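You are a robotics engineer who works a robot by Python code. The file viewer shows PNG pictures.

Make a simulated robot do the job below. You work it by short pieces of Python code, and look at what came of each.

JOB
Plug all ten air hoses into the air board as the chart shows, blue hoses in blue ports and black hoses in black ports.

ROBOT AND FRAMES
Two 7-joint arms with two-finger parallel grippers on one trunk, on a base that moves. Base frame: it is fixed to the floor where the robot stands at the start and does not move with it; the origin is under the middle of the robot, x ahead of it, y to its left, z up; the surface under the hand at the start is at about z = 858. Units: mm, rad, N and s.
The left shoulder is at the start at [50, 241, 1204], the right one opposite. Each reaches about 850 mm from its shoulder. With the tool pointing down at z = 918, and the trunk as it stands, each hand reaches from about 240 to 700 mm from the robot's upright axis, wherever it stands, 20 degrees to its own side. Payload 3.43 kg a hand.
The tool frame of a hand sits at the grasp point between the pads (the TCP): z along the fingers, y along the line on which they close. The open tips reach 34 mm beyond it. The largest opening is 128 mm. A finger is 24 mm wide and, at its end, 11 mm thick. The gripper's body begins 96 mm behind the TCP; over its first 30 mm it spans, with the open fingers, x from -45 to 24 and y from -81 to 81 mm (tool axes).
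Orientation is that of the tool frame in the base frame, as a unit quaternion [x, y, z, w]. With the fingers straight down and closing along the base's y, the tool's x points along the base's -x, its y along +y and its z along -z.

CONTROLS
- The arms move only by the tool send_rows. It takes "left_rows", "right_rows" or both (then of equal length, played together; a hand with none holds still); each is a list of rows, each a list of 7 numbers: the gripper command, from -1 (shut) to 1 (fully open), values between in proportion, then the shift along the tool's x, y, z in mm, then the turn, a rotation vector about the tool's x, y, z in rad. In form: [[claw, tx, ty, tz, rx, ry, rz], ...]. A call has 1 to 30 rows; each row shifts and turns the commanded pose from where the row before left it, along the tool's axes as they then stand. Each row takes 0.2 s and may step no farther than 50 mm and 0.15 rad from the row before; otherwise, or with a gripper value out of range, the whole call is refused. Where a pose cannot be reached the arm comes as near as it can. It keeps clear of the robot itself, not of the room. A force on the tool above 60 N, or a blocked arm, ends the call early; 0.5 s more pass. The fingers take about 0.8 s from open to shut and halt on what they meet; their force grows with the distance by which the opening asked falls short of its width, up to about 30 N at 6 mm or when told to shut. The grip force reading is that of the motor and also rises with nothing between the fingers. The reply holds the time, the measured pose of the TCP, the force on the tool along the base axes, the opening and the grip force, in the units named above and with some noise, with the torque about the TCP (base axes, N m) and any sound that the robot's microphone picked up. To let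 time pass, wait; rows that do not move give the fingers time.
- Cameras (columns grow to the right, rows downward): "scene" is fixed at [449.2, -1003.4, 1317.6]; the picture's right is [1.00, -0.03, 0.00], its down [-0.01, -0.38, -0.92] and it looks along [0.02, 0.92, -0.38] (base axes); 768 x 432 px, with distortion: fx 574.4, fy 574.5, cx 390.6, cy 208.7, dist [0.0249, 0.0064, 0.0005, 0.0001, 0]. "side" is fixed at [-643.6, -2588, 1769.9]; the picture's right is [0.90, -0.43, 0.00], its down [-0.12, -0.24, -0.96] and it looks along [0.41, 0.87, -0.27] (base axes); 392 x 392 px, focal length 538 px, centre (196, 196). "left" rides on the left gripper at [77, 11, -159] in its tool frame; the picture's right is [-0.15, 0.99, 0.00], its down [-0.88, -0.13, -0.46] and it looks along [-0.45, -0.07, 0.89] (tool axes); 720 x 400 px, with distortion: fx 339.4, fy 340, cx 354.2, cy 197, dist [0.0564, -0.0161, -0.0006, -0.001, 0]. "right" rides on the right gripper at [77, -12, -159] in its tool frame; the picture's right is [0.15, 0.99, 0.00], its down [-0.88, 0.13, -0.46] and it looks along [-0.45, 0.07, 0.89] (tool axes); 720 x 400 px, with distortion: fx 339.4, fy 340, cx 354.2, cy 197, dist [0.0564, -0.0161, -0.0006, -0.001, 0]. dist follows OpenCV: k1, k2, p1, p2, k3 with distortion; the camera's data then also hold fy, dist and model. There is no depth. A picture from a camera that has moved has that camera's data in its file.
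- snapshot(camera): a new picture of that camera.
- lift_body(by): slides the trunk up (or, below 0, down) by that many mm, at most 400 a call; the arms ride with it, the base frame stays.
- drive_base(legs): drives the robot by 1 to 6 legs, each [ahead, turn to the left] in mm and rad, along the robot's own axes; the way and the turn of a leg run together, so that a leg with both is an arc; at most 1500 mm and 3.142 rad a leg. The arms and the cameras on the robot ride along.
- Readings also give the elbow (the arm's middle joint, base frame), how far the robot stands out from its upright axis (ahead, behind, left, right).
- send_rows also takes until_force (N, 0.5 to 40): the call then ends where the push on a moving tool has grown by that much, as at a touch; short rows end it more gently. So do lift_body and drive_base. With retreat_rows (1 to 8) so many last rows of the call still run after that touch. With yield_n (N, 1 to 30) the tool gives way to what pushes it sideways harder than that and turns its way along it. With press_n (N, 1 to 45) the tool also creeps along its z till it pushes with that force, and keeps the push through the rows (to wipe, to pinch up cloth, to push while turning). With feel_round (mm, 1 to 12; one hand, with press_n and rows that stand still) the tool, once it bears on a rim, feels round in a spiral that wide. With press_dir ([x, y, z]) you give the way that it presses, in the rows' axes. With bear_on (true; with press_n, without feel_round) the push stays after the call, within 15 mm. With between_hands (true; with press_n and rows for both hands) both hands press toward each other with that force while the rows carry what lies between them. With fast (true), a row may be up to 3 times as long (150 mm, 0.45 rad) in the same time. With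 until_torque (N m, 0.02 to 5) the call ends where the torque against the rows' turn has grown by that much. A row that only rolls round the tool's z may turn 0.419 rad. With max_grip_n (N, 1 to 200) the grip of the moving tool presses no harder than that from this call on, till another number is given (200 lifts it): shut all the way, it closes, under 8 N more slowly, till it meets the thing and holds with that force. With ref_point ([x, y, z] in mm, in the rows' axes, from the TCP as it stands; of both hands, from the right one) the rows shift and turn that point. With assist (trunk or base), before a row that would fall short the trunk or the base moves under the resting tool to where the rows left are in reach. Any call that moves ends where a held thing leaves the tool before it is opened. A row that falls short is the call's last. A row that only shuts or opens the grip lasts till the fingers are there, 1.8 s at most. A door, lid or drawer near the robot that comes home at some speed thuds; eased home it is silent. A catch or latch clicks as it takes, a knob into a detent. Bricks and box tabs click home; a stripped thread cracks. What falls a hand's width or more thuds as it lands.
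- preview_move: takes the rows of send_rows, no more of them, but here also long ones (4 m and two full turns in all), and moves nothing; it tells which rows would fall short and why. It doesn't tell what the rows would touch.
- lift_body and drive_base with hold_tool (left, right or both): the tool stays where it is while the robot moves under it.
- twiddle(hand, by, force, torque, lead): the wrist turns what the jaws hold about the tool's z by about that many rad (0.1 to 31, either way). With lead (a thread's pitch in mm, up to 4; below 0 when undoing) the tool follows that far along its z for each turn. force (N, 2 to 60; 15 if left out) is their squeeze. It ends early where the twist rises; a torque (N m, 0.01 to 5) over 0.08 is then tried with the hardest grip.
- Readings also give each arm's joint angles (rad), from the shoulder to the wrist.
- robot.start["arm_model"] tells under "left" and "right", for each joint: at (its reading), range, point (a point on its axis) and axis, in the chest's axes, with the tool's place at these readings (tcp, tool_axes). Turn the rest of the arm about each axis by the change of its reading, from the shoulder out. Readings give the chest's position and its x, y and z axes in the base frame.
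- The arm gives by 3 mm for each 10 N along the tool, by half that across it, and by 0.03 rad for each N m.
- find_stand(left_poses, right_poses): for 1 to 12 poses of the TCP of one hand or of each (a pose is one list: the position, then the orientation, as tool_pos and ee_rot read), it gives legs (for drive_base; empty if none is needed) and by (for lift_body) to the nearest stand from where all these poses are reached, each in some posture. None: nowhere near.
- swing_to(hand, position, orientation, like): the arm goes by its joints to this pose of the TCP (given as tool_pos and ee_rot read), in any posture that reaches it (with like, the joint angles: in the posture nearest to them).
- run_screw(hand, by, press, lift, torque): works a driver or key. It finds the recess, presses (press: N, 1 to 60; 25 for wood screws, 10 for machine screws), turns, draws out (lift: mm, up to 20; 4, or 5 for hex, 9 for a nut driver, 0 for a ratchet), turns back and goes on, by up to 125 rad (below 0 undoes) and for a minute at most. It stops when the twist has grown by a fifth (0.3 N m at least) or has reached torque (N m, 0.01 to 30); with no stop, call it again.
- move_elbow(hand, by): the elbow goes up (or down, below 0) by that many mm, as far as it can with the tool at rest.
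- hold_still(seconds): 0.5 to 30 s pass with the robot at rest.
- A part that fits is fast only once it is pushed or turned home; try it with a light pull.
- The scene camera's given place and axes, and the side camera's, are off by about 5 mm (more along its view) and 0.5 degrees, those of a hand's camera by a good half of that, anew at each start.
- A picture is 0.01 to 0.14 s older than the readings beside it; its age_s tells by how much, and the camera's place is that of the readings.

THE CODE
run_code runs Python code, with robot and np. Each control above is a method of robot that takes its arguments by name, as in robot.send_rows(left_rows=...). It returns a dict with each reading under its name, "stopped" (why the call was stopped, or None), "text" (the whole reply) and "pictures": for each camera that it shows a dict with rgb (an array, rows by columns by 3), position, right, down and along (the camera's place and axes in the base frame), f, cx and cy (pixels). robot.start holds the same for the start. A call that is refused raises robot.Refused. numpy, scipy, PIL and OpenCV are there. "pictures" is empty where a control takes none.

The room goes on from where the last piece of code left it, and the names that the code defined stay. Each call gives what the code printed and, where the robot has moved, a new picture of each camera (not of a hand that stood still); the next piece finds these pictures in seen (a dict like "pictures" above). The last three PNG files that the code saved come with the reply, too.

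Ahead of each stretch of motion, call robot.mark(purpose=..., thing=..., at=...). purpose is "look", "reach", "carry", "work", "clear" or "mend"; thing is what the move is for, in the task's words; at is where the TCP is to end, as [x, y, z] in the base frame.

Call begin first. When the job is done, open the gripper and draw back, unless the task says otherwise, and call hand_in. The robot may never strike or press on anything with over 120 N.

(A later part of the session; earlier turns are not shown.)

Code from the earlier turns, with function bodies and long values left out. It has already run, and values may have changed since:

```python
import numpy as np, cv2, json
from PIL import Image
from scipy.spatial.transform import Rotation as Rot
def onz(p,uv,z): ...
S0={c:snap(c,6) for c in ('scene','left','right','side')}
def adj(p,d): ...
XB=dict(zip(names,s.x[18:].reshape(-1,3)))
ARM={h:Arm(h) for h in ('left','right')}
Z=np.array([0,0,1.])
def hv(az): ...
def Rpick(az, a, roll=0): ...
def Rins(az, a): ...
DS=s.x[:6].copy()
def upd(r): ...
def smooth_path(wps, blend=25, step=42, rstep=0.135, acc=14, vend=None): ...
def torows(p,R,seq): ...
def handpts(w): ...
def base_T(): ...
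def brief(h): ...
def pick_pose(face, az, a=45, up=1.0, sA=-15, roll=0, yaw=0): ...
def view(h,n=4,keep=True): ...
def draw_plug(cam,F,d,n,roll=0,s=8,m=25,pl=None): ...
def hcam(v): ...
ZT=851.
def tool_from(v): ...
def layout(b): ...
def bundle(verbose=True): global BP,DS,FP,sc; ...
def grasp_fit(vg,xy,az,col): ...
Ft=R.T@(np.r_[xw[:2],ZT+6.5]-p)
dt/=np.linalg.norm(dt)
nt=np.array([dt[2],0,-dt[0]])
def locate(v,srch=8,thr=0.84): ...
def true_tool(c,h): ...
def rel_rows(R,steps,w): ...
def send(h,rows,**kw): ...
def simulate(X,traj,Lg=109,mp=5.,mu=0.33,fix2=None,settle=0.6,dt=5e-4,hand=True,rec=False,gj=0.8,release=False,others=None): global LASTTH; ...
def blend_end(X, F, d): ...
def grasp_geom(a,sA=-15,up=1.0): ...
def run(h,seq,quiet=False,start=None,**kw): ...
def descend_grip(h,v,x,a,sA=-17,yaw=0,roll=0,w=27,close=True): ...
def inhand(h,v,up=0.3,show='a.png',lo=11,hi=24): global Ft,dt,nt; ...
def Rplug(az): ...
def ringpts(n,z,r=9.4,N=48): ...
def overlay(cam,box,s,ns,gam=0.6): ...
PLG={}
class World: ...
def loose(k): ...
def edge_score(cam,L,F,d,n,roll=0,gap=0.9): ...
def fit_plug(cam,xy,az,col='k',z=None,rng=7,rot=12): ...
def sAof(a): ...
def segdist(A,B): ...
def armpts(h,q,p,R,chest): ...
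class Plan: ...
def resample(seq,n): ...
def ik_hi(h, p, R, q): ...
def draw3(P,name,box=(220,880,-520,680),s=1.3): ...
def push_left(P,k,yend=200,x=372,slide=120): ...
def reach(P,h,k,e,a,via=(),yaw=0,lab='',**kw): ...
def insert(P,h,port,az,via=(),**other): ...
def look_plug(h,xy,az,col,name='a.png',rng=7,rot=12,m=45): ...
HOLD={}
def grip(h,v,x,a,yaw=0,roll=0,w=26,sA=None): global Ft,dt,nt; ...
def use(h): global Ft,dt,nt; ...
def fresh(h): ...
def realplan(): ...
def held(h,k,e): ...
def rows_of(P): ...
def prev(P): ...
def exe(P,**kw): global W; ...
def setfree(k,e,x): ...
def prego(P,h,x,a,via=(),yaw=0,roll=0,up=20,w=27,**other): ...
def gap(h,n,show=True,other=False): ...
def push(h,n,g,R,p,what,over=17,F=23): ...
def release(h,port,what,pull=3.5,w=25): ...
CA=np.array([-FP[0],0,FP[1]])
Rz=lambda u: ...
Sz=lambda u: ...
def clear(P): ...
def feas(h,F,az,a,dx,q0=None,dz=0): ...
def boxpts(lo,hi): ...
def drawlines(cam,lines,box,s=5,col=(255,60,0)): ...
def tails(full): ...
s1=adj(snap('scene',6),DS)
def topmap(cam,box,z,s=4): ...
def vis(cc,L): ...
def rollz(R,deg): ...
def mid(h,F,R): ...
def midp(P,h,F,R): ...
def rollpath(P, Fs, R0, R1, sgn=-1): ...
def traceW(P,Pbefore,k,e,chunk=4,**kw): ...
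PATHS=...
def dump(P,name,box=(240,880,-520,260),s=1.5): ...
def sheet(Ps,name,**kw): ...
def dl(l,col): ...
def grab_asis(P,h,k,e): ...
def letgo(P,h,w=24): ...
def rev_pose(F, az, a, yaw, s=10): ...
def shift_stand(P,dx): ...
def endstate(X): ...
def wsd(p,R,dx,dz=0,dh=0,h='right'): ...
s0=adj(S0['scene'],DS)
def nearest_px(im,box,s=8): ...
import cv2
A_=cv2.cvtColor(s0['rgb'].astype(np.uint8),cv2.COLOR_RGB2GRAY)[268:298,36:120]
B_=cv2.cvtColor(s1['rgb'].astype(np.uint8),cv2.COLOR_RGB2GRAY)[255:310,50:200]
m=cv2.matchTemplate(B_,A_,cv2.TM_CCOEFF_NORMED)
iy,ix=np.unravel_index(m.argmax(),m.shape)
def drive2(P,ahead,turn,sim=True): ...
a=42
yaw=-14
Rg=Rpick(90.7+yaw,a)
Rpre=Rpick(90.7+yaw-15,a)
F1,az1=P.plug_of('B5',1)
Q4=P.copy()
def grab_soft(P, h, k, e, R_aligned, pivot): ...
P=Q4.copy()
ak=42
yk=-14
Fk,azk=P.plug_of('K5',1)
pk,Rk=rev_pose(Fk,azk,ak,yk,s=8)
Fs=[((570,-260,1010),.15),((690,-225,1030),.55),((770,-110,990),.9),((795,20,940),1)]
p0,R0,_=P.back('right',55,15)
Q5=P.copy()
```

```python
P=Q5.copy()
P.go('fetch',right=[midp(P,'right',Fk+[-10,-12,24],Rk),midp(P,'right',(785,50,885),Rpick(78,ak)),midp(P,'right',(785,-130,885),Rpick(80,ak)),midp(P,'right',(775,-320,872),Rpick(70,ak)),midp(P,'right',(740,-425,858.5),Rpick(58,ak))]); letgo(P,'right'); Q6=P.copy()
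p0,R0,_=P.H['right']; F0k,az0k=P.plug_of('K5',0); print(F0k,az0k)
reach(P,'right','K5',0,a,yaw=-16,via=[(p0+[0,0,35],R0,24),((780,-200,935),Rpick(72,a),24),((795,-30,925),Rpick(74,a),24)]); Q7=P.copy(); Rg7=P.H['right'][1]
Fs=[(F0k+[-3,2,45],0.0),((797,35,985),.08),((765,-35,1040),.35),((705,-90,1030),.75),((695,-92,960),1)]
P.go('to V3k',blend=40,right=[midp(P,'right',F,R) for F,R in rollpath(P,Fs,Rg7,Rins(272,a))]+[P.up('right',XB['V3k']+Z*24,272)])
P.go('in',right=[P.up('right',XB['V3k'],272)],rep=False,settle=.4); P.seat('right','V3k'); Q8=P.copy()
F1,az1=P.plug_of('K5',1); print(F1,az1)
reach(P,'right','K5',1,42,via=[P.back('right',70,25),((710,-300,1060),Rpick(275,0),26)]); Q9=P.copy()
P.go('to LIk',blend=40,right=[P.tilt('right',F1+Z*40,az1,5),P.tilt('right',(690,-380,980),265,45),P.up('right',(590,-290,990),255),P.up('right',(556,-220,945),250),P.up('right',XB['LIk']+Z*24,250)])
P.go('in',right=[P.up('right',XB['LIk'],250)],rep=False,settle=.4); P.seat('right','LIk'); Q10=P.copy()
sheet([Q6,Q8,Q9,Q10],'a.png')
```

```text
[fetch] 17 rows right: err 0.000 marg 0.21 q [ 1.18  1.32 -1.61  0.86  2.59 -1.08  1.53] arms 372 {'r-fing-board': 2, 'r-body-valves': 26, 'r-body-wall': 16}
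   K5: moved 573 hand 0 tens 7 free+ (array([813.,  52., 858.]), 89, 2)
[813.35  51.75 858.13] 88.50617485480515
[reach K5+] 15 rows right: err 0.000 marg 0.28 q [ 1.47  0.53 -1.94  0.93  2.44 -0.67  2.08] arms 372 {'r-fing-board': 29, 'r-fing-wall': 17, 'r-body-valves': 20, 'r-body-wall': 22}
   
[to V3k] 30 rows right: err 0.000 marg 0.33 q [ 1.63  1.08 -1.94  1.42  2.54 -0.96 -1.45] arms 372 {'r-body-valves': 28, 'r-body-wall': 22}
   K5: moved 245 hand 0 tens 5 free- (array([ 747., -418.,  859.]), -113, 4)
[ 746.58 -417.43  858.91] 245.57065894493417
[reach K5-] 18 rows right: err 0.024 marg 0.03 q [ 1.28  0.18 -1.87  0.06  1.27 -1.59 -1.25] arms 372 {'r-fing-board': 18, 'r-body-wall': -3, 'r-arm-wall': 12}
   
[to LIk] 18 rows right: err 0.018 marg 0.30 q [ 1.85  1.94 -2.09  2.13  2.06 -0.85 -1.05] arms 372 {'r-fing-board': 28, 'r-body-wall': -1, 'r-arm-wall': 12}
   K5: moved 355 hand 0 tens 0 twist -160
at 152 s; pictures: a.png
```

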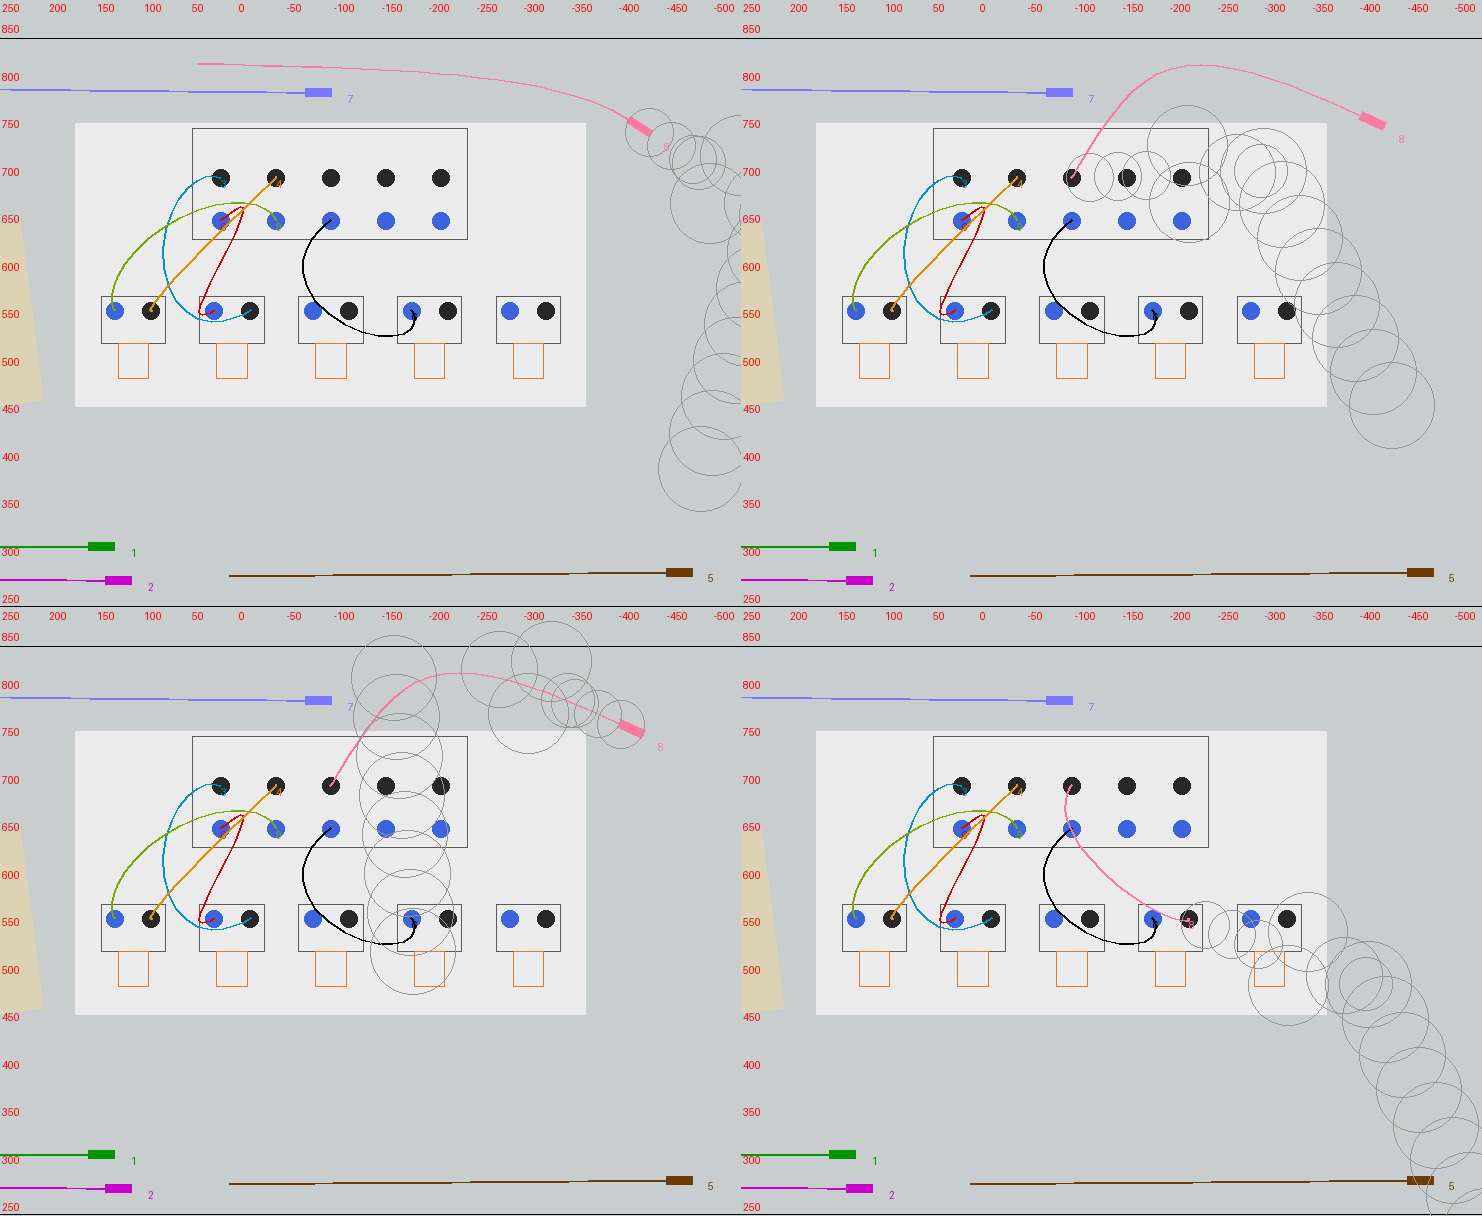

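```python
P=Q10.copy(); yk=-8
Fk,azk=P.plug_of('B4',1); pk,Rk=rev_pose(Fk,azk,ak,yk,s=9)
Fs=[((580,-300,1010),.2),((700,-270,1020),.65),((765,-170,960),1)]
p0,R0,_=P.back('right',55,15)
P.go('to B4-',blend=50,right=[(p0,R0,24)]+[(np.array(F,float),R,22) for F,R in rollpath(P,Fs,R0,Rk,+1)]+[(pk+Z*26,Rk,24),(pk,Rk,24)])
grab_soft(P,'right','B4',1,Rpick(90,ak),Fk+[0,9,0]); Q11=P.copy()
def revp(P,F,az,pitch=0): return midp(P,'right',F,Rpick(az,ak+pitch))
VAR=dict(low=[(Fk+[0,-20,12],82),((790,-280,868),80),((760,-420,868),45),((640,-460,866),5),((480,-445,864),-10),((340,-430,858.5),-15)],
         high=[(Fk+[0,-20,20],82),((790,-280,900),80),((740,-430,930),45),((600,-470,940),5),((450,-460,900),-10),((340,-440,858.5),-15)])
for nm,pts in VAR.items():
    P=Q11.copy(); P.go('fetch '+nm,right=[revp(P,F,az) for F,az in pts])
    for mu in (.33,.22): tr,Wt=traceW(P,Q11,'B4',0,chunk=3,mu=mu); print(mu,[tuple(int(v) for v in t) for t in tr])
    globals()['V_'+nm]=P
sheet([V_low,V_high],'a.png')
```

```text
[to B4-] 29 rows right: err 0.000 marg 0.31 q [ 1.47  0.79 -1.94  1.01  2.55 -0.86  1.74] arms 372 {'r-fing-board': 7, 'r-body-valves': 20}
   K5: moved 35 hand 0 tens 0 twist -170
   B4: moved 6 hand 0 tens 3 free+ (array([787., 399., 858.]), 90, 2)
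   max x 789.5785593289366
[fetch low] 24 rows right: err 0.208 marg 0.03 q [ 0.47  2.14 -2.3   2.48  1.98  1.    2.69] arms 372 {'r-fing-board': 15, 'r-body-valves': 23}
   B4: moved 680 hand 0 tens 10 free+ (array([ 791., -281.,  857.]), 32, -3)
0.33 [(786, 335, 858, 795), (791, 210, 858, 803), (796, 101, 858, 817), (805, 22, 858, 821), (818, -39, 858, 818), (825, -128, 858, 825), (843, -258, 857, 843), (800, -305, 857, 800)]
0.22 [(787, 335, 858, 796), (792, 209, 858, 804), (799, 99, 858, 820), (811, 19, 858, 828), (829, -45, 858, 829), (835, -137, 858, 835), (857, -294, 857, 857), (809, -337, 858, 809)]
[fetch high] 24 rows right: err 0.139 marg 0.03 q [ 0.47  2.17 -2.28  2.48  1.98  0.96  2.71] arms 372 {'r-fing-board': 20, 'r-body-valves': 25}
   B4: moved 683 hand 0 tens 13 free+ (array([ 787., -284.,  857.]), 32, -3)
0.33 [(786, 340, 858, 795), (790, 214, 858, 802), (797, 96, 858, 808), (805, 4, 858, 810), (814, -62, 858, 814), (813, -139, 858, 813), (808, -229, 857, 808), (783, -277, 857, 783)]
0.22 [(787, 340, 858, 796), (791, 214, 858, 803), (799, 95, 858, 811), (809, 1, 858, 816), (822, -68, 858, 822), (822, -152, 858, 822), (818, -248, 857, 818), (793, -299, 857, 793)]
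at 152 s; pictures: a.png
```

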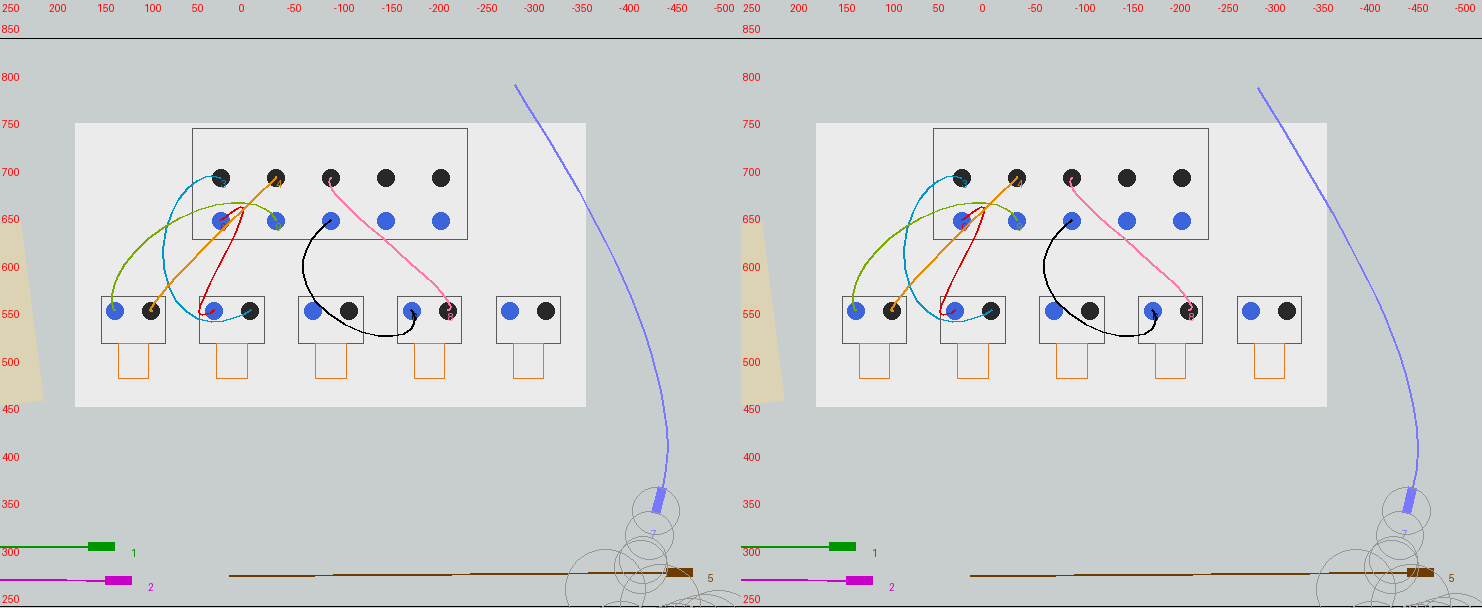

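```python
P=realplan(); a=42; yaw=-15
Rg=Rpick(90.7+yaw,a); Rpre=Rpick(90.7+yaw-15,a); p0,R0,_=P.back('right',55,12)
Fs=[((690,-150,1005),.25),((698,-215,1008),.7),((700,-250,985),1)]
P.go('off',right=[(p0,R0,24)]+[(np.array(F,float),R,14) for F,R in rollpath(P,Fs,R0,Rpre,+1)])
robot.mark(purpose='reach',thing='far blue hose, plug by the wall',at=[797,12,884])
r=exe(P)
Pd=realplan(); drive2(Pd,43,0.26)
```

```text
[off] 30 rows right: err 0.000 marg 0.22 q [ 1.72  0.85 -1.99  1.22  2.42 -0.85  2.09] arms 372 {}
   K1: moved 13 hand 0 tens 0 twist 134
   K2: moved 24 hand 0 tens 0 twist 40
preview: every row is in reach
right t 158.4 pos [ 697.8 -251.5  988.9] F [0.0, -0.5, -0.7] T [0.03, 0.01, -0.02] open 14.4 grip 0.2 q [1.744, 0.852, -2.018, 1.223, 2.45, -0.846, 2.072] stopped None
   off target [-2.2 -1.5  3.9] [0.46 0.1  0.15]
chest [71.7, -0.8, 1204.9]
   
drive -> [ 114.22    4.76 1204.9 ] {'left': array([183.71, 638.36, 948.32]), 'right': array([783.93, -77.89, 987.67])} {'r-valves': 49, 'r-wall': 43}
at 158 s; pictures: scene, right, side
```

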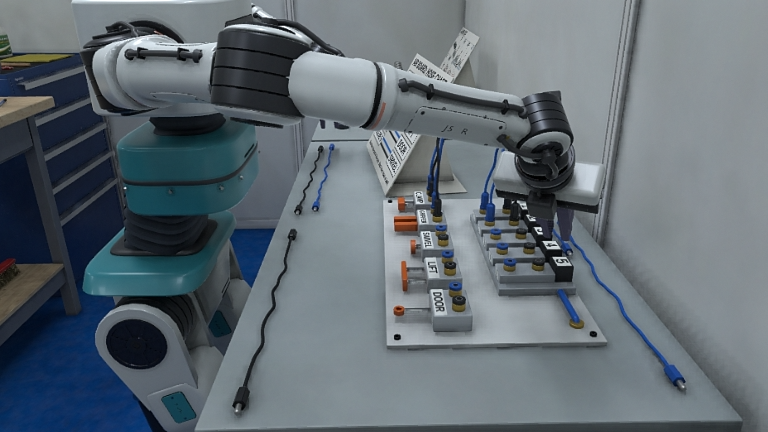

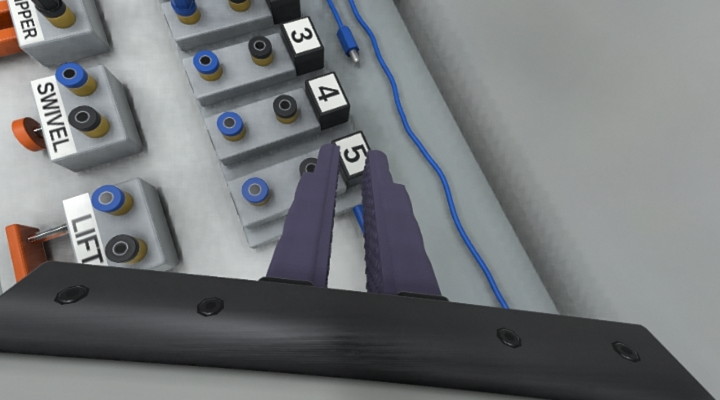

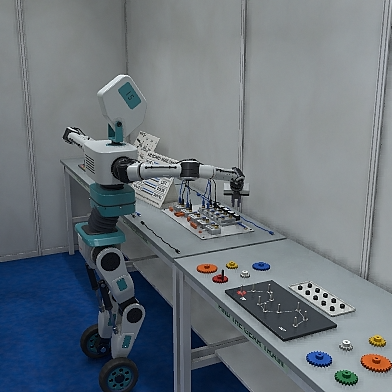

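```python
v=view('right'); cc,o,de=locate(v,thr=.78); print(list(o),de)
x,e=fit_plug(cc,PLG['B4-'][:2],-90,'b',rng=8,rot=10); print('B4-',x,e); PLG['B4-']=x
robot.mark(purpose='reach',thing='far blue hose, plug by the wall',at=[797,12,884])
r=upd(robot.drive_base(legs=[[43,0.26]])); print(r['text']); W=Pd.W
v=view('right'); cc,o,de=locate(v,thr=.78); print(list(o),de); print(tool_from(v)[0],true_tool(cc,'right')[0])
```

```text
['LIk', 'SWb', 'SWk', 'V3b', 'V3k', 'V4b', 'V4k'] (array([ 0.11, -0.57,  0.12,  0.  , -0.  ,  0.  ]), {'LIk': np.float64(0.17), 'SWb': np.float64(0.11), 'SWk': np.float64(0.07), 'V3b': np.float64(0.07), 'V3k': np.float64(0.08), 'V4b': np.float64(0.07), 'V4k': np.float64(0.05)})
B4- [781.09 -87.51 -91.12] 0.7743062283308344
time: 162.2
left_tool_pos: [231.5, 625.3, 948.5]
left_ee_rot: [0.613, 0.721, 0.219, -0.239]
left_force: [0.8, -0.2, -0.1]
left_ft_torque: [0.03, 0.03, -0.02]
left_opening: 26.6
left_grip_force: 0.2
left_joint angles: [0.972, 1.967, -1.408, 2.318, 0.845, -1.429, -0.986]
left_elbow: [-18.6, 526.2, 1265.4]
right_tool_pos: [754.6, -148.5, 987.6]
right_ee_rot: [0.765, 0.534, 0.295, -0.208]
right_force: [-0.2, -0.1, 0.6]
right_ft_torque: [-0.02, 0.02, -0.01]
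right_opening: 14.4
right_grip_force: 0.1
right_joint angles: [1.745, 0.852, -2.018, 1.223, 2.449, -0.846, 2.07]
right_elbow: [432.0, -414.9, 1233.2]
trunk travel left (down, up): [-376.0, 25.0]
robot x, y, heading: [100.3, -0.6, 0.157]
stands out: [660.0, 280.0, 624.0, 530.0]
chest position: [97.9, 1.9, 1203.6]
chest axes: [[0.9877, 0.1567, 0.0], [-0.1567, 0.9877, 0.0], [0.0, 0.0, 1.0]]
stops so far: 1
stopped in leg 1: the robot was blocked (the scanner: something stands in the base's way); the commanded pose is now the measured one
['V3b', 'V4b'] (array([-0.2 ,  0.06, -0.33, -0.  , -0.  ,  0.  ]), {'V3b': np.float64(0.02), 'V4b': np.float64(0.02)})
[ 756.21 -148.92  987.48] [ 755.83 -148.99  987.75]
at 162 s; pictures: scene, right, left, side
```

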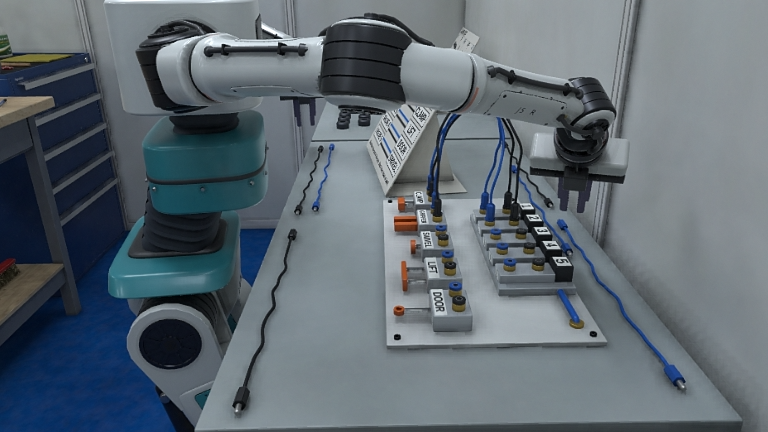

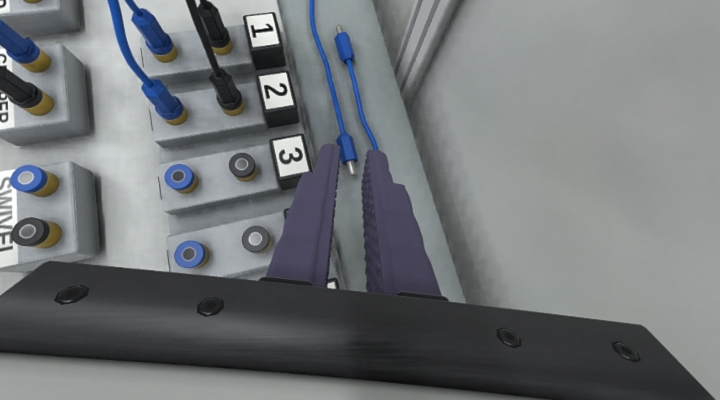

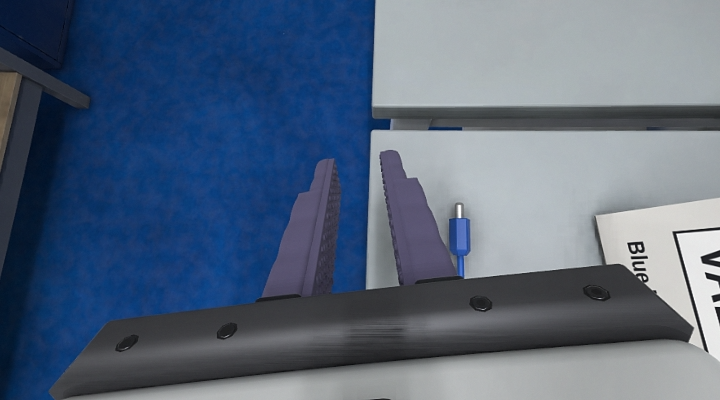

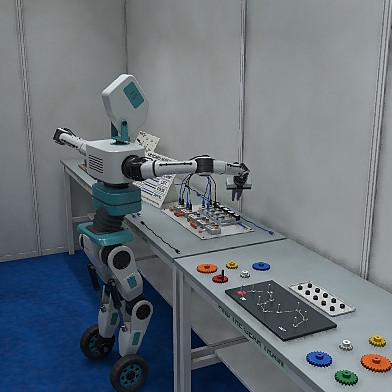

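```python
vnear=v; cnear=cc
x,e=fit_plug(cc,PLG['B5+'][:2],90,'b',rng=5,rot=8); print('B5+',x,e)
topmap(cc,(745,850,-110,100),853.5,7).save('a.png')
def ws2(p,R):
    c,Rc=base_T(); return np.linalg.norm(p-R[:,2]*236-(c+Rc@np.array([50,-241.2,0])))
def pv(p,R,h='right'):
    p0,R0=fresh(h); rows=torows(p0,R0,smooth_path([(p0,R0,20),(p+Z*30,R,20),(p,R,20)],blend=10)); return robot.preview_move(**{h+'_rows':rows[:30]})['text']
for yw in (-14,-17,-20):
    p,R=pick_pose(PLG['B5+'][:2],90.7,42,up=0,sA=sAof(42),yaw=yw); print('B5+',yw,round(ws2(p,R)),pv(p,R)[:150])
for a_,yw in ((44,-20),(44,-24),(46,-24),(46,-28)):
    p,R=rev_pose(PLG['K5-'],-90,a_,yw,s=5); print('K5-',a_,yw,round(ws2(p,R)),pv(p,R)[:250])
```

```text
B5+ [804.76  44.07  90.58] 0.8020650708899931
B5+ -14 605 every row is in reach
B5+ -17 597 every row is in reach
B5+ -20 589 every row is in reach
K5- 44 -20 619 right hand would fall short: row 10 (row 10: joint 4 at its end (1 is at the shoulder); short by 20.0 mm and 0.0 rad; the last pose is in reach with the trunk moved by -50.0 mm; with assist the robot looks for a place from which the rows are in reach
K5- 44 -24 610 every row is in reach
K5- 46 -24 607 every row is in reach
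K5- 46 -28 598 every row is in reach
at 162 s; pictures: scene, side, a.png
```

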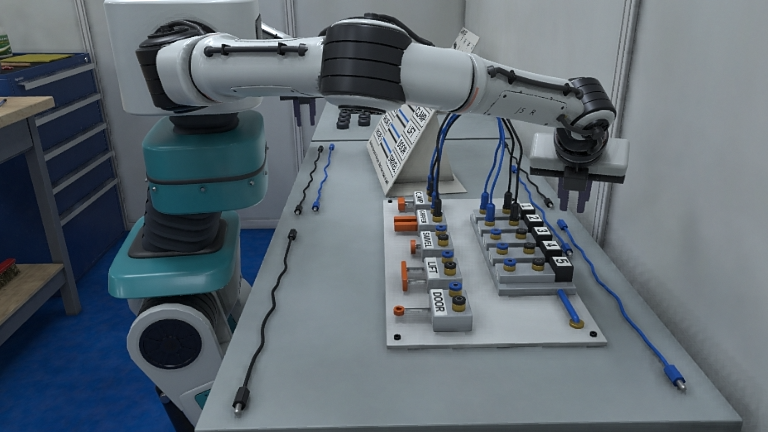

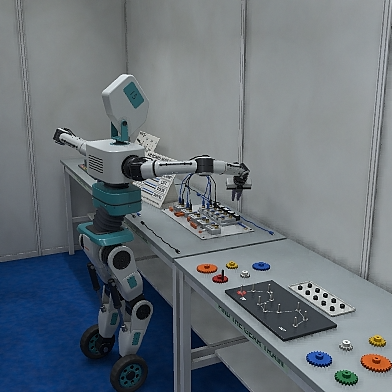

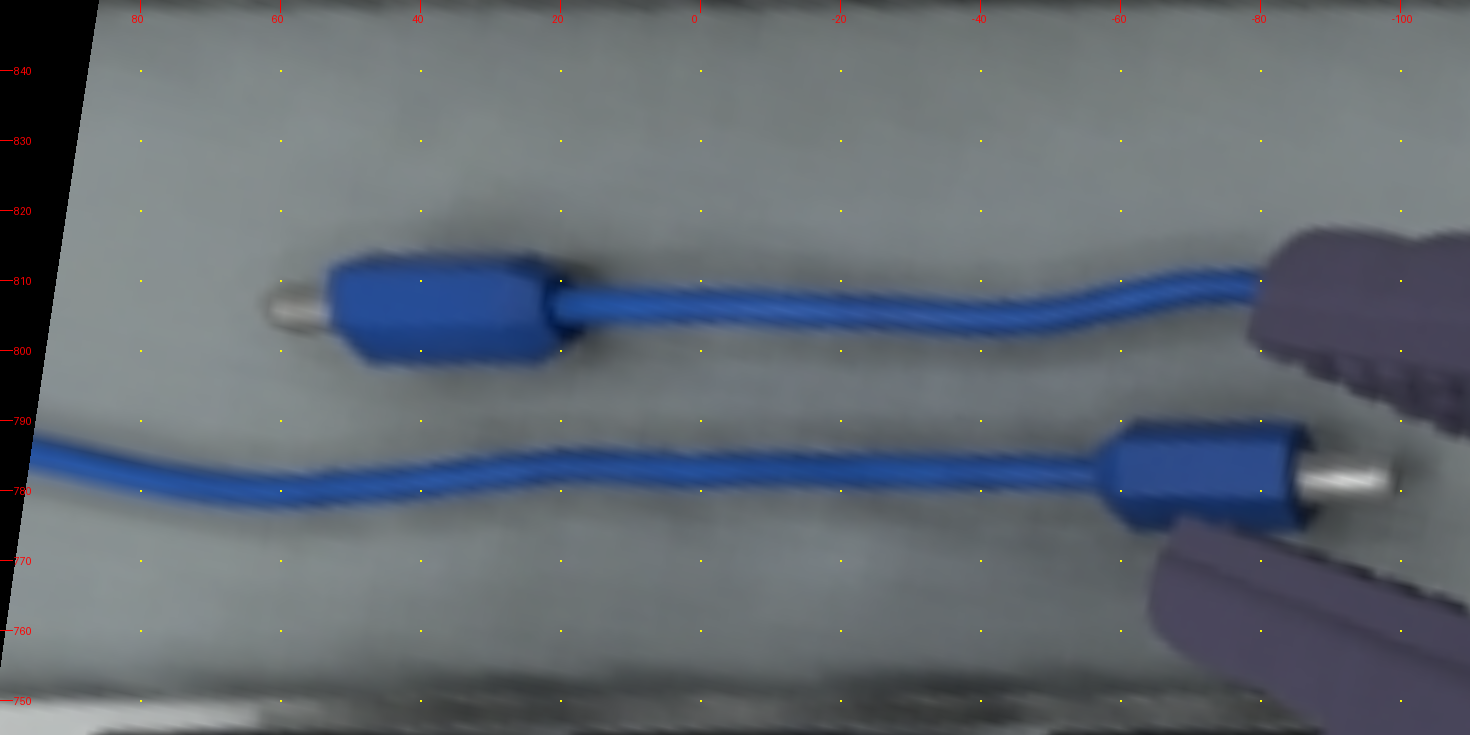

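```python
a=42; yaw=-17; Rg=Rpick(90.6+yaw,a)
P=realplan()
A0=np.array([805.6,-4,ZT+20.])
P.go('pre',blend=40,right=[((783,-85,950),Rg,13),(A0-Rg@CA,Rg,13)]); prev(P)
robot.mark(purpose='reach',thing='far blue hose, plug by the wall',at=[797,12,884])
r=exe(P); v,x=look_plug('right',PLG['B5+'][:2],90.6,'b',rng=5,rot=8,m=70)
p,R=tool_from(v); print('corner',p+R@CA); cl=hcam(v); topmap(cl,(760,850,-60,100),853.5,7).save('b.png')
```

```text
[pre] 7 rows right: err 0.000 marg 0.32 q [ 1.47  0.37 -1.93  0.68  2.54 -0.86  1.93] arms 372 {'r-body-wall': 28}
   
preview: every row is in reach
preview: every row is in reach
  >> ['stops so far: 1']
right t 164.2 pos [801.1 -16.1 904.2] F [0.6, -0.5, -0.8] T [0.03, 0.03, 0.02] open 13.8 grip 0.0 q [1.421, 0.374, -1.789, 0.674, 2.396, -0.88, 1.972] stopped None
   off target [-0.71  0.79  0.71] [ 0.09  0.27 -0.22]
chest [97.4, 2.2, 1207.8]
plug [806.29  44.98  90.08] score 0.63
corner [805.75  -4.25 871.46]
at 164 s; pictures: scene, right, side, a.png, b.png
```

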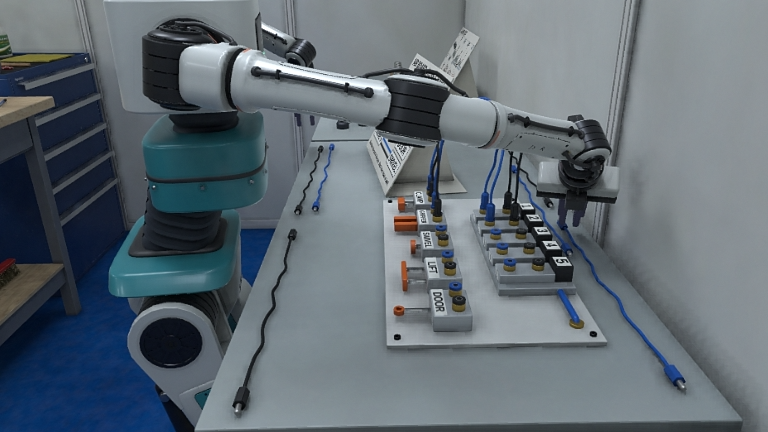

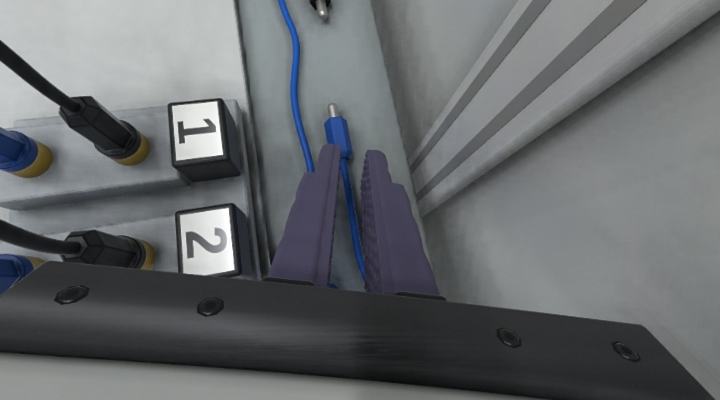

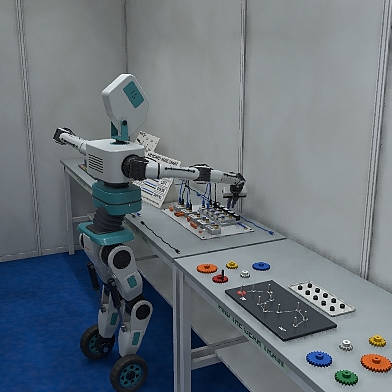

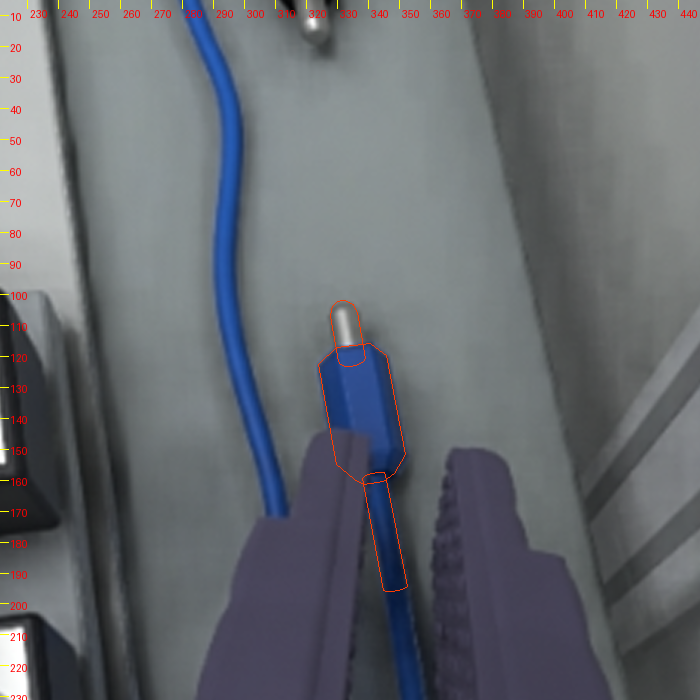

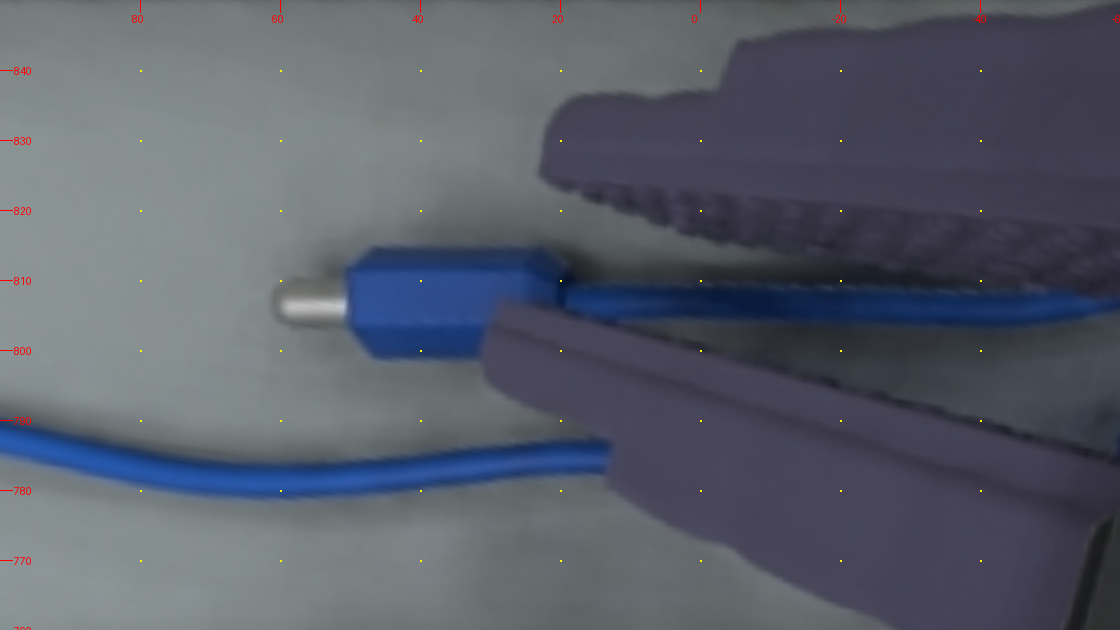

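```python
def touch_down(h,v,Axy,Rp,w):
    p0,R0=tool_from(v); pp=np.r_[Axy,ZT]-Rp@CA; H=p0[2]-pp[2]; n=max(2,int(np.ceil((H-6)/5))); seq=[]
    for i in range(1,n+1):
        u=min(1,i/max(1,n*0.6)); rv=Rot.from_matrix(R0.T@Rp).as_rotvec(); q=p0*(1-u)+pp*u; q[2]=pp[2]+H-(H-6)*i/n; seq.append((q,R0@Rot.from_rotvec(rv*u).as_matrix(),w))
    seq+=[(pp+Z*z,Rp,w) for z in (3,0.5,-2,-4.5,-7)]
    r=run(h,seq,start=(p0,R0),until_force=2.5,quiet=True); brief(h); v1=view(h); p,R=tool_from(v1); print('corner',p+R@CA); return r,v1,p,R
r,v1,p,R=touch_down('right',v,[807.2,-4],Rg,13)
Ac=p+R@CA; assert r['stopped'] and abs(Ac[2]-ZT)<2.6
At=np.r_[x[:2]+hv(x[2])[:2]*sAof(a),Ac[2]]; d=At-Ac; print(d)
r=send('right',rel_rows(R,[Z*1.0],26))
r=send('right',rel_rows(R,[d/3]*3,26),until_force=5)
v2=view('right'); p,R=tool_from(v2); print('corner',p+R@CA,'target',At)
x2,e=fit_plug(hcam(v2),x[:2],x[2],'b',rng=4,rot=8); print(x2,e); draw_plug(hcam(v2),np.r_[x2[:2],ZT+6.5],hv(x2[2]),Z,m=50).save('a.png')
```

```text
>> ['stops so far: 1', "stopped in row 8 (right hand): the force on the tool changed by as much as was asked; the commanded pose now lies on the row's line, as far along as the tool got"]
right t 166.3 pos [801.8 -17.5 882.8] F [0.5, -1.0, -0.7] T [0.03, -0.01, 0.02] open 13.9 grip 0.0 q [1.37, 0.34, -1.756, 0.599, 2.396, -0.887, 1.908] stopped stopped in row 8 (right hand): the force on the tool changed by as much as was asked; the commanded pose now lies on the row's line, as far along as the tool got
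corner [806.05  -3.26 850.37]
[ 0.26 29.    0.  ]
  >> ['stops so far: 1']
right t 167.0 pos [801.8 -17.1 885.4] F [0.6, 0.2, 0.0] T [0.0, 0.04, 0.02] open 25.9 grip 0.0 q [1.374, 0.344, -1.758, 0.604, 2.395, -0.887, 1.911] stopped None
  >> ['stops so far: 1']
right t 168.7 pos [802.7  13.2 883.2] F [-0.7, -0.7, 0.5] T [-0.02, -0.01, 0.03] open 25.9 grip 0.0 q [1.365, 0.264, -1.747, 0.539, 2.377, -0.883, 1.936] stopped None
corner [806.27  25.77 850.27] target [806.32  25.73 850.37]
[805.17  45.52  90.14] 0.657749341035589
at 169 s; pictures: scene, right, side, a.png
```

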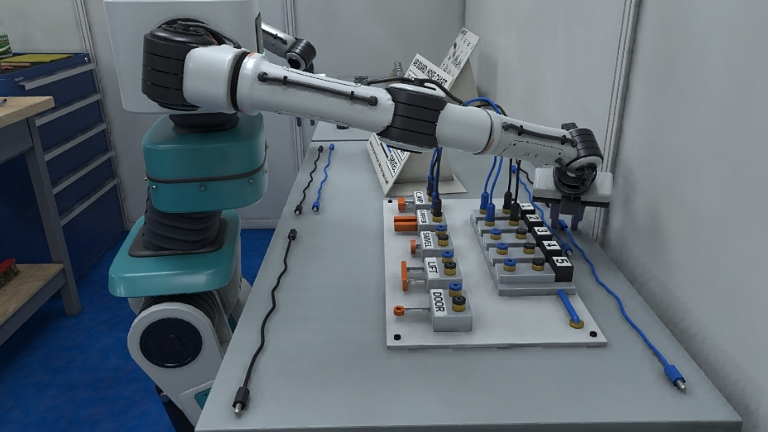

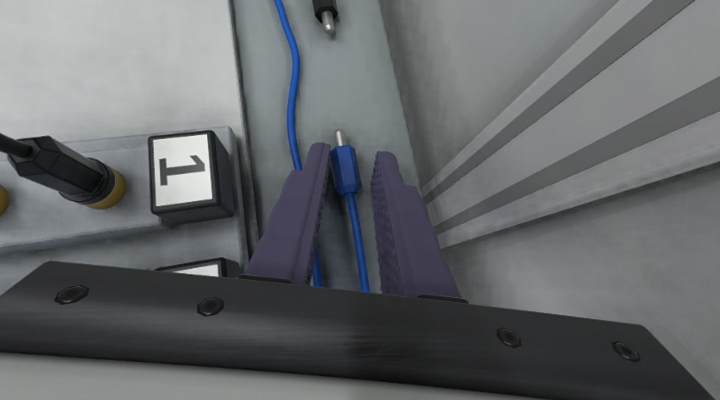

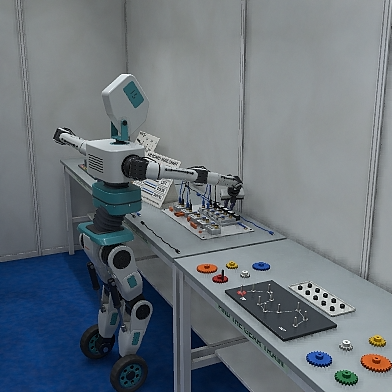

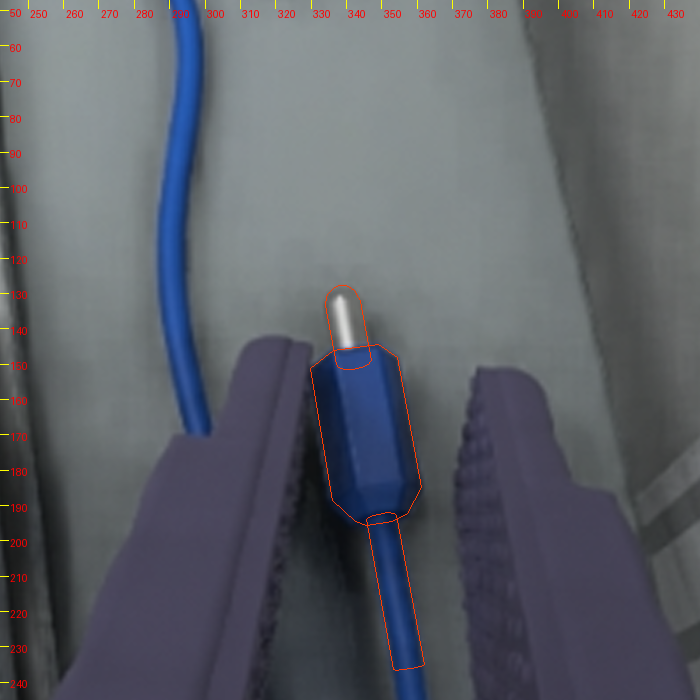

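```python
setfree('B5',0,x2)
r=send('right',[[-1,0,0,0,0,0,0]]); vg=view('right'); inhand('right',vg,show='b.png',lo=-sAof(a)-6,hi=-sAof(a)+6); HOLD['right']=(Ft.copy(),dt.copy(),nt.copy()); print(HOLD['right'])
```

```text
>> ['stops so far: 1']
right t 169.2 pos [802.7  13.2 883.4] F [-0.6, -1.2, 0.0] T [-0.01, -0.01, 0.01] open 14.5 grip 29.6 q [1.367, 0.264, -1.747, 0.539, 2.377, -0.883, 1.936] stopped None
sA -22.3 Ft [ 8.97  0.   43.55] dt [0.74 0.   0.67]
(array([ 8.97,  0.  , 43.55]), array([0.74, 0.  , 0.67]), array([ 0.67,  0.  , -0.74]))
at 169 s; pictures: scene, right, side, b.png
```

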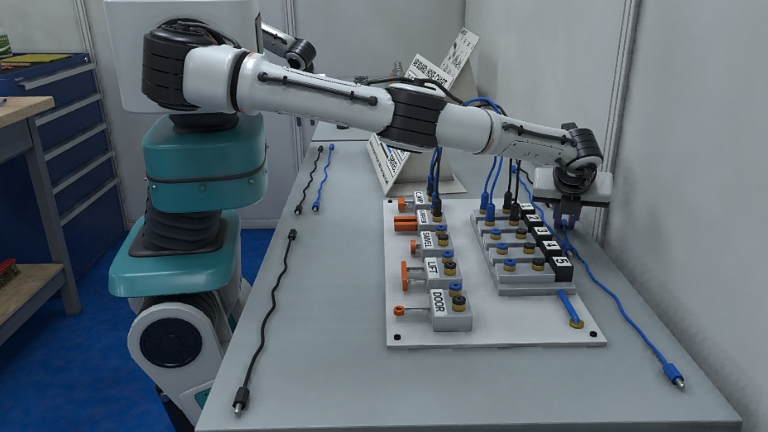

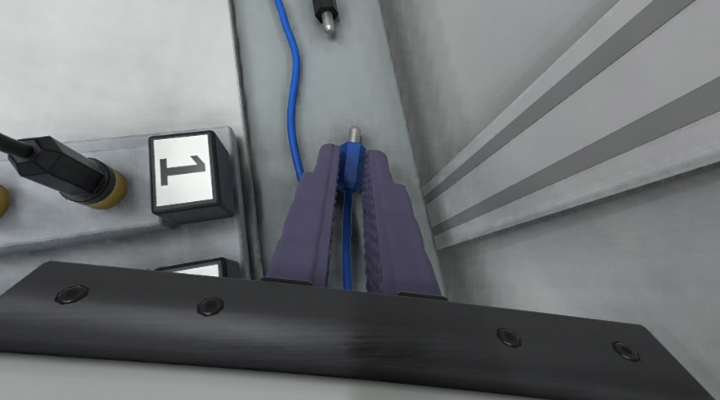

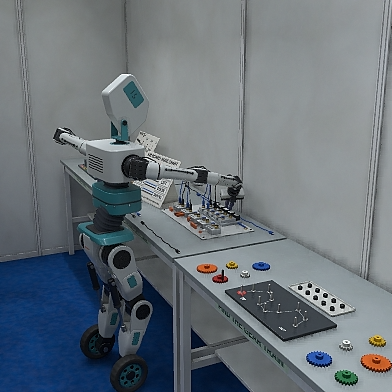

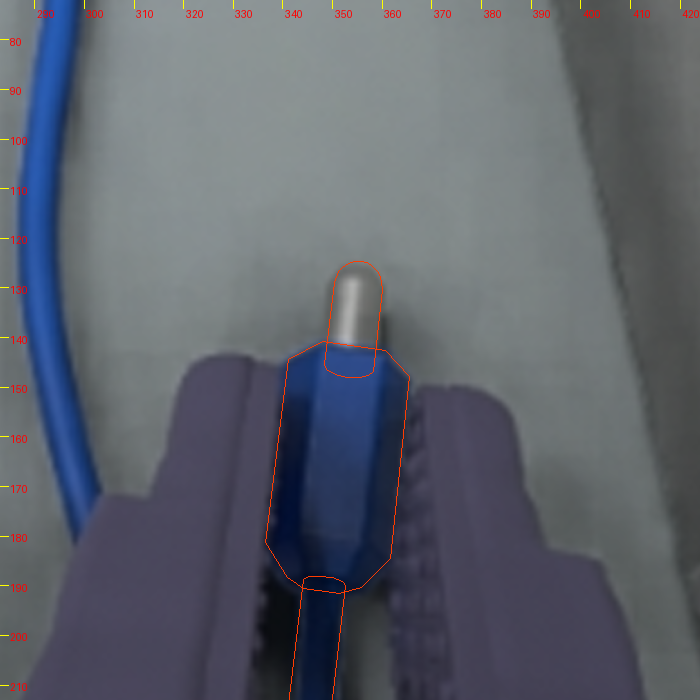

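```python
held('right','B5',0); W.Th={k:float(v) for k,v in W.Th.items()}
P=realplan(); P0=P.copy(); p,R,_=P.H['right']; F0=p+R@HOLD['right'][0]; print(F0)
Fs=[(F0+[-4,0,45],0.0),((792,30,985),.08),((745,-35,1045),.3),((650,-80,1055),.68),((644,-88,965),1)]
P.go('to V3b',blend=40,right=[midp(P,'right',F,R_) for F,R_ in rollpath(P,Fs,R,Rins(268,P.hold['right'][2]))]+[P.up('right',XB['V3b']+Z*24,268)]); prev(P)
for mu in (.33,.22): tr,Wt=traceW(P,P0,'B5',1,mu=mu); print(mu,[tuple(int(v) for v in t[[0,1,3]]) for t in tr])
```

```text
[812.47  47.24 856.67]
[to V3b] 30 rows right: err 0.000 marg 0.39 q [ 1.63  1.01 -1.94  1.53  2.48 -0.85 -1.33] arms 372 {'r-body-valves': 26, 'r-body-wall': 28}
   B5: moved 278 hand 0 tens 5 free- (array([ 802., -407.,  859.]), -90, 4)
preview: every row is in reach
0.33 [(807, -430, 807), (808, -427, 808), (807, -427, 807), (807, -426, 807), (806, -407, 806), (806, -407, 806), (806, -407, 806), (802, -407, 802)]
0.22 [(808, -429, 808), (808, -428, 808), (805, -429, 807), (807, -426, 807), (807, -401, 807), (807, -401, 807), (806, -401, 806), (805, -405, 805)]
at 169 s; pictures: scene, side
```

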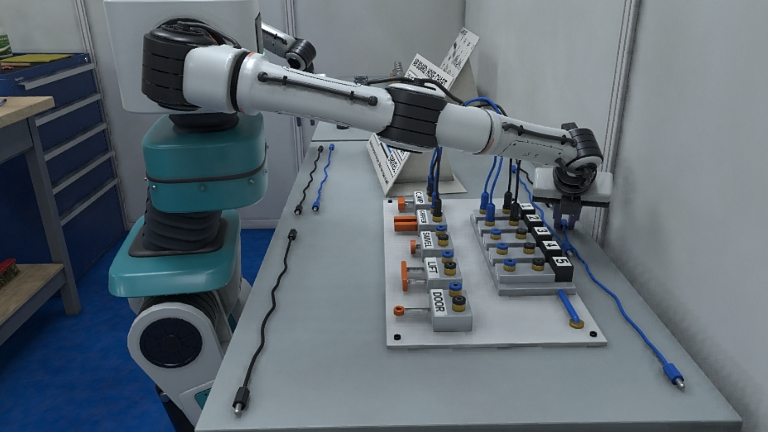

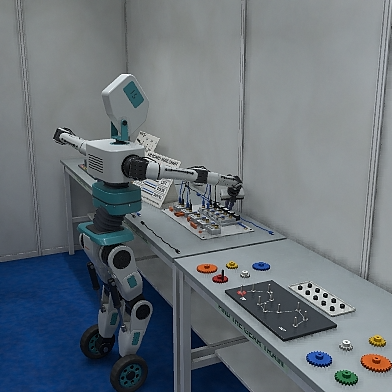

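```python
robot.mark(purpose='carry',thing='third blue hose to valve 3 blue port',at=P.H['right'][0].tolist())
r=exe(P); v,c,p,R,g=gap('right','V3b')
```

```text
preview: every row is in reach
  >> ['stops so far: 1']
right t 175.6 pos [ 646.7 -114.2  963.3] F [-0.7, -0.8, -0.7] T [0.02, 0.0, 0.04] open 14.5 grip 30.8 q [1.248, 1.028, -1.379, 1.532, 2.147, -1.012, -1.134] stopped None
   off target [-0.17  0.37  1.12] [-0.16  0.09 -0.  ]
chest [96.5, 2.5, 1207.3]
Traceback (most recent call last):
  File "code114", line 3, in <module>
    r=exe(P); v,c,p,R,g=gap('right','V3b')
                        ~~~^^^^^^^^^^^^^^^
  File "code48", line 8, in gap
    use(h); v=view(h); c,o,de=locate(v,thr=0.78); p,R=true_tool(c,h); F=p+R@Ft
                                                      ~~~~~~~~~^^^^^
  File "code25", line 9, in true_tool
    t=toolcam(h,DM[h]); R=camR(c)@camR(t).T; return c['position']-R@t['position'],R
  File "code9", line 8, in toolcam
    t,R=MNT[h]; q=dict(P0[h]); q['position']=t; q['right'],q['down'],q['along']=R.T
                       ~~^^^
TypeError: 'Plan' object is not subscriptable
at 176 s; pictures: scene, right, side
```

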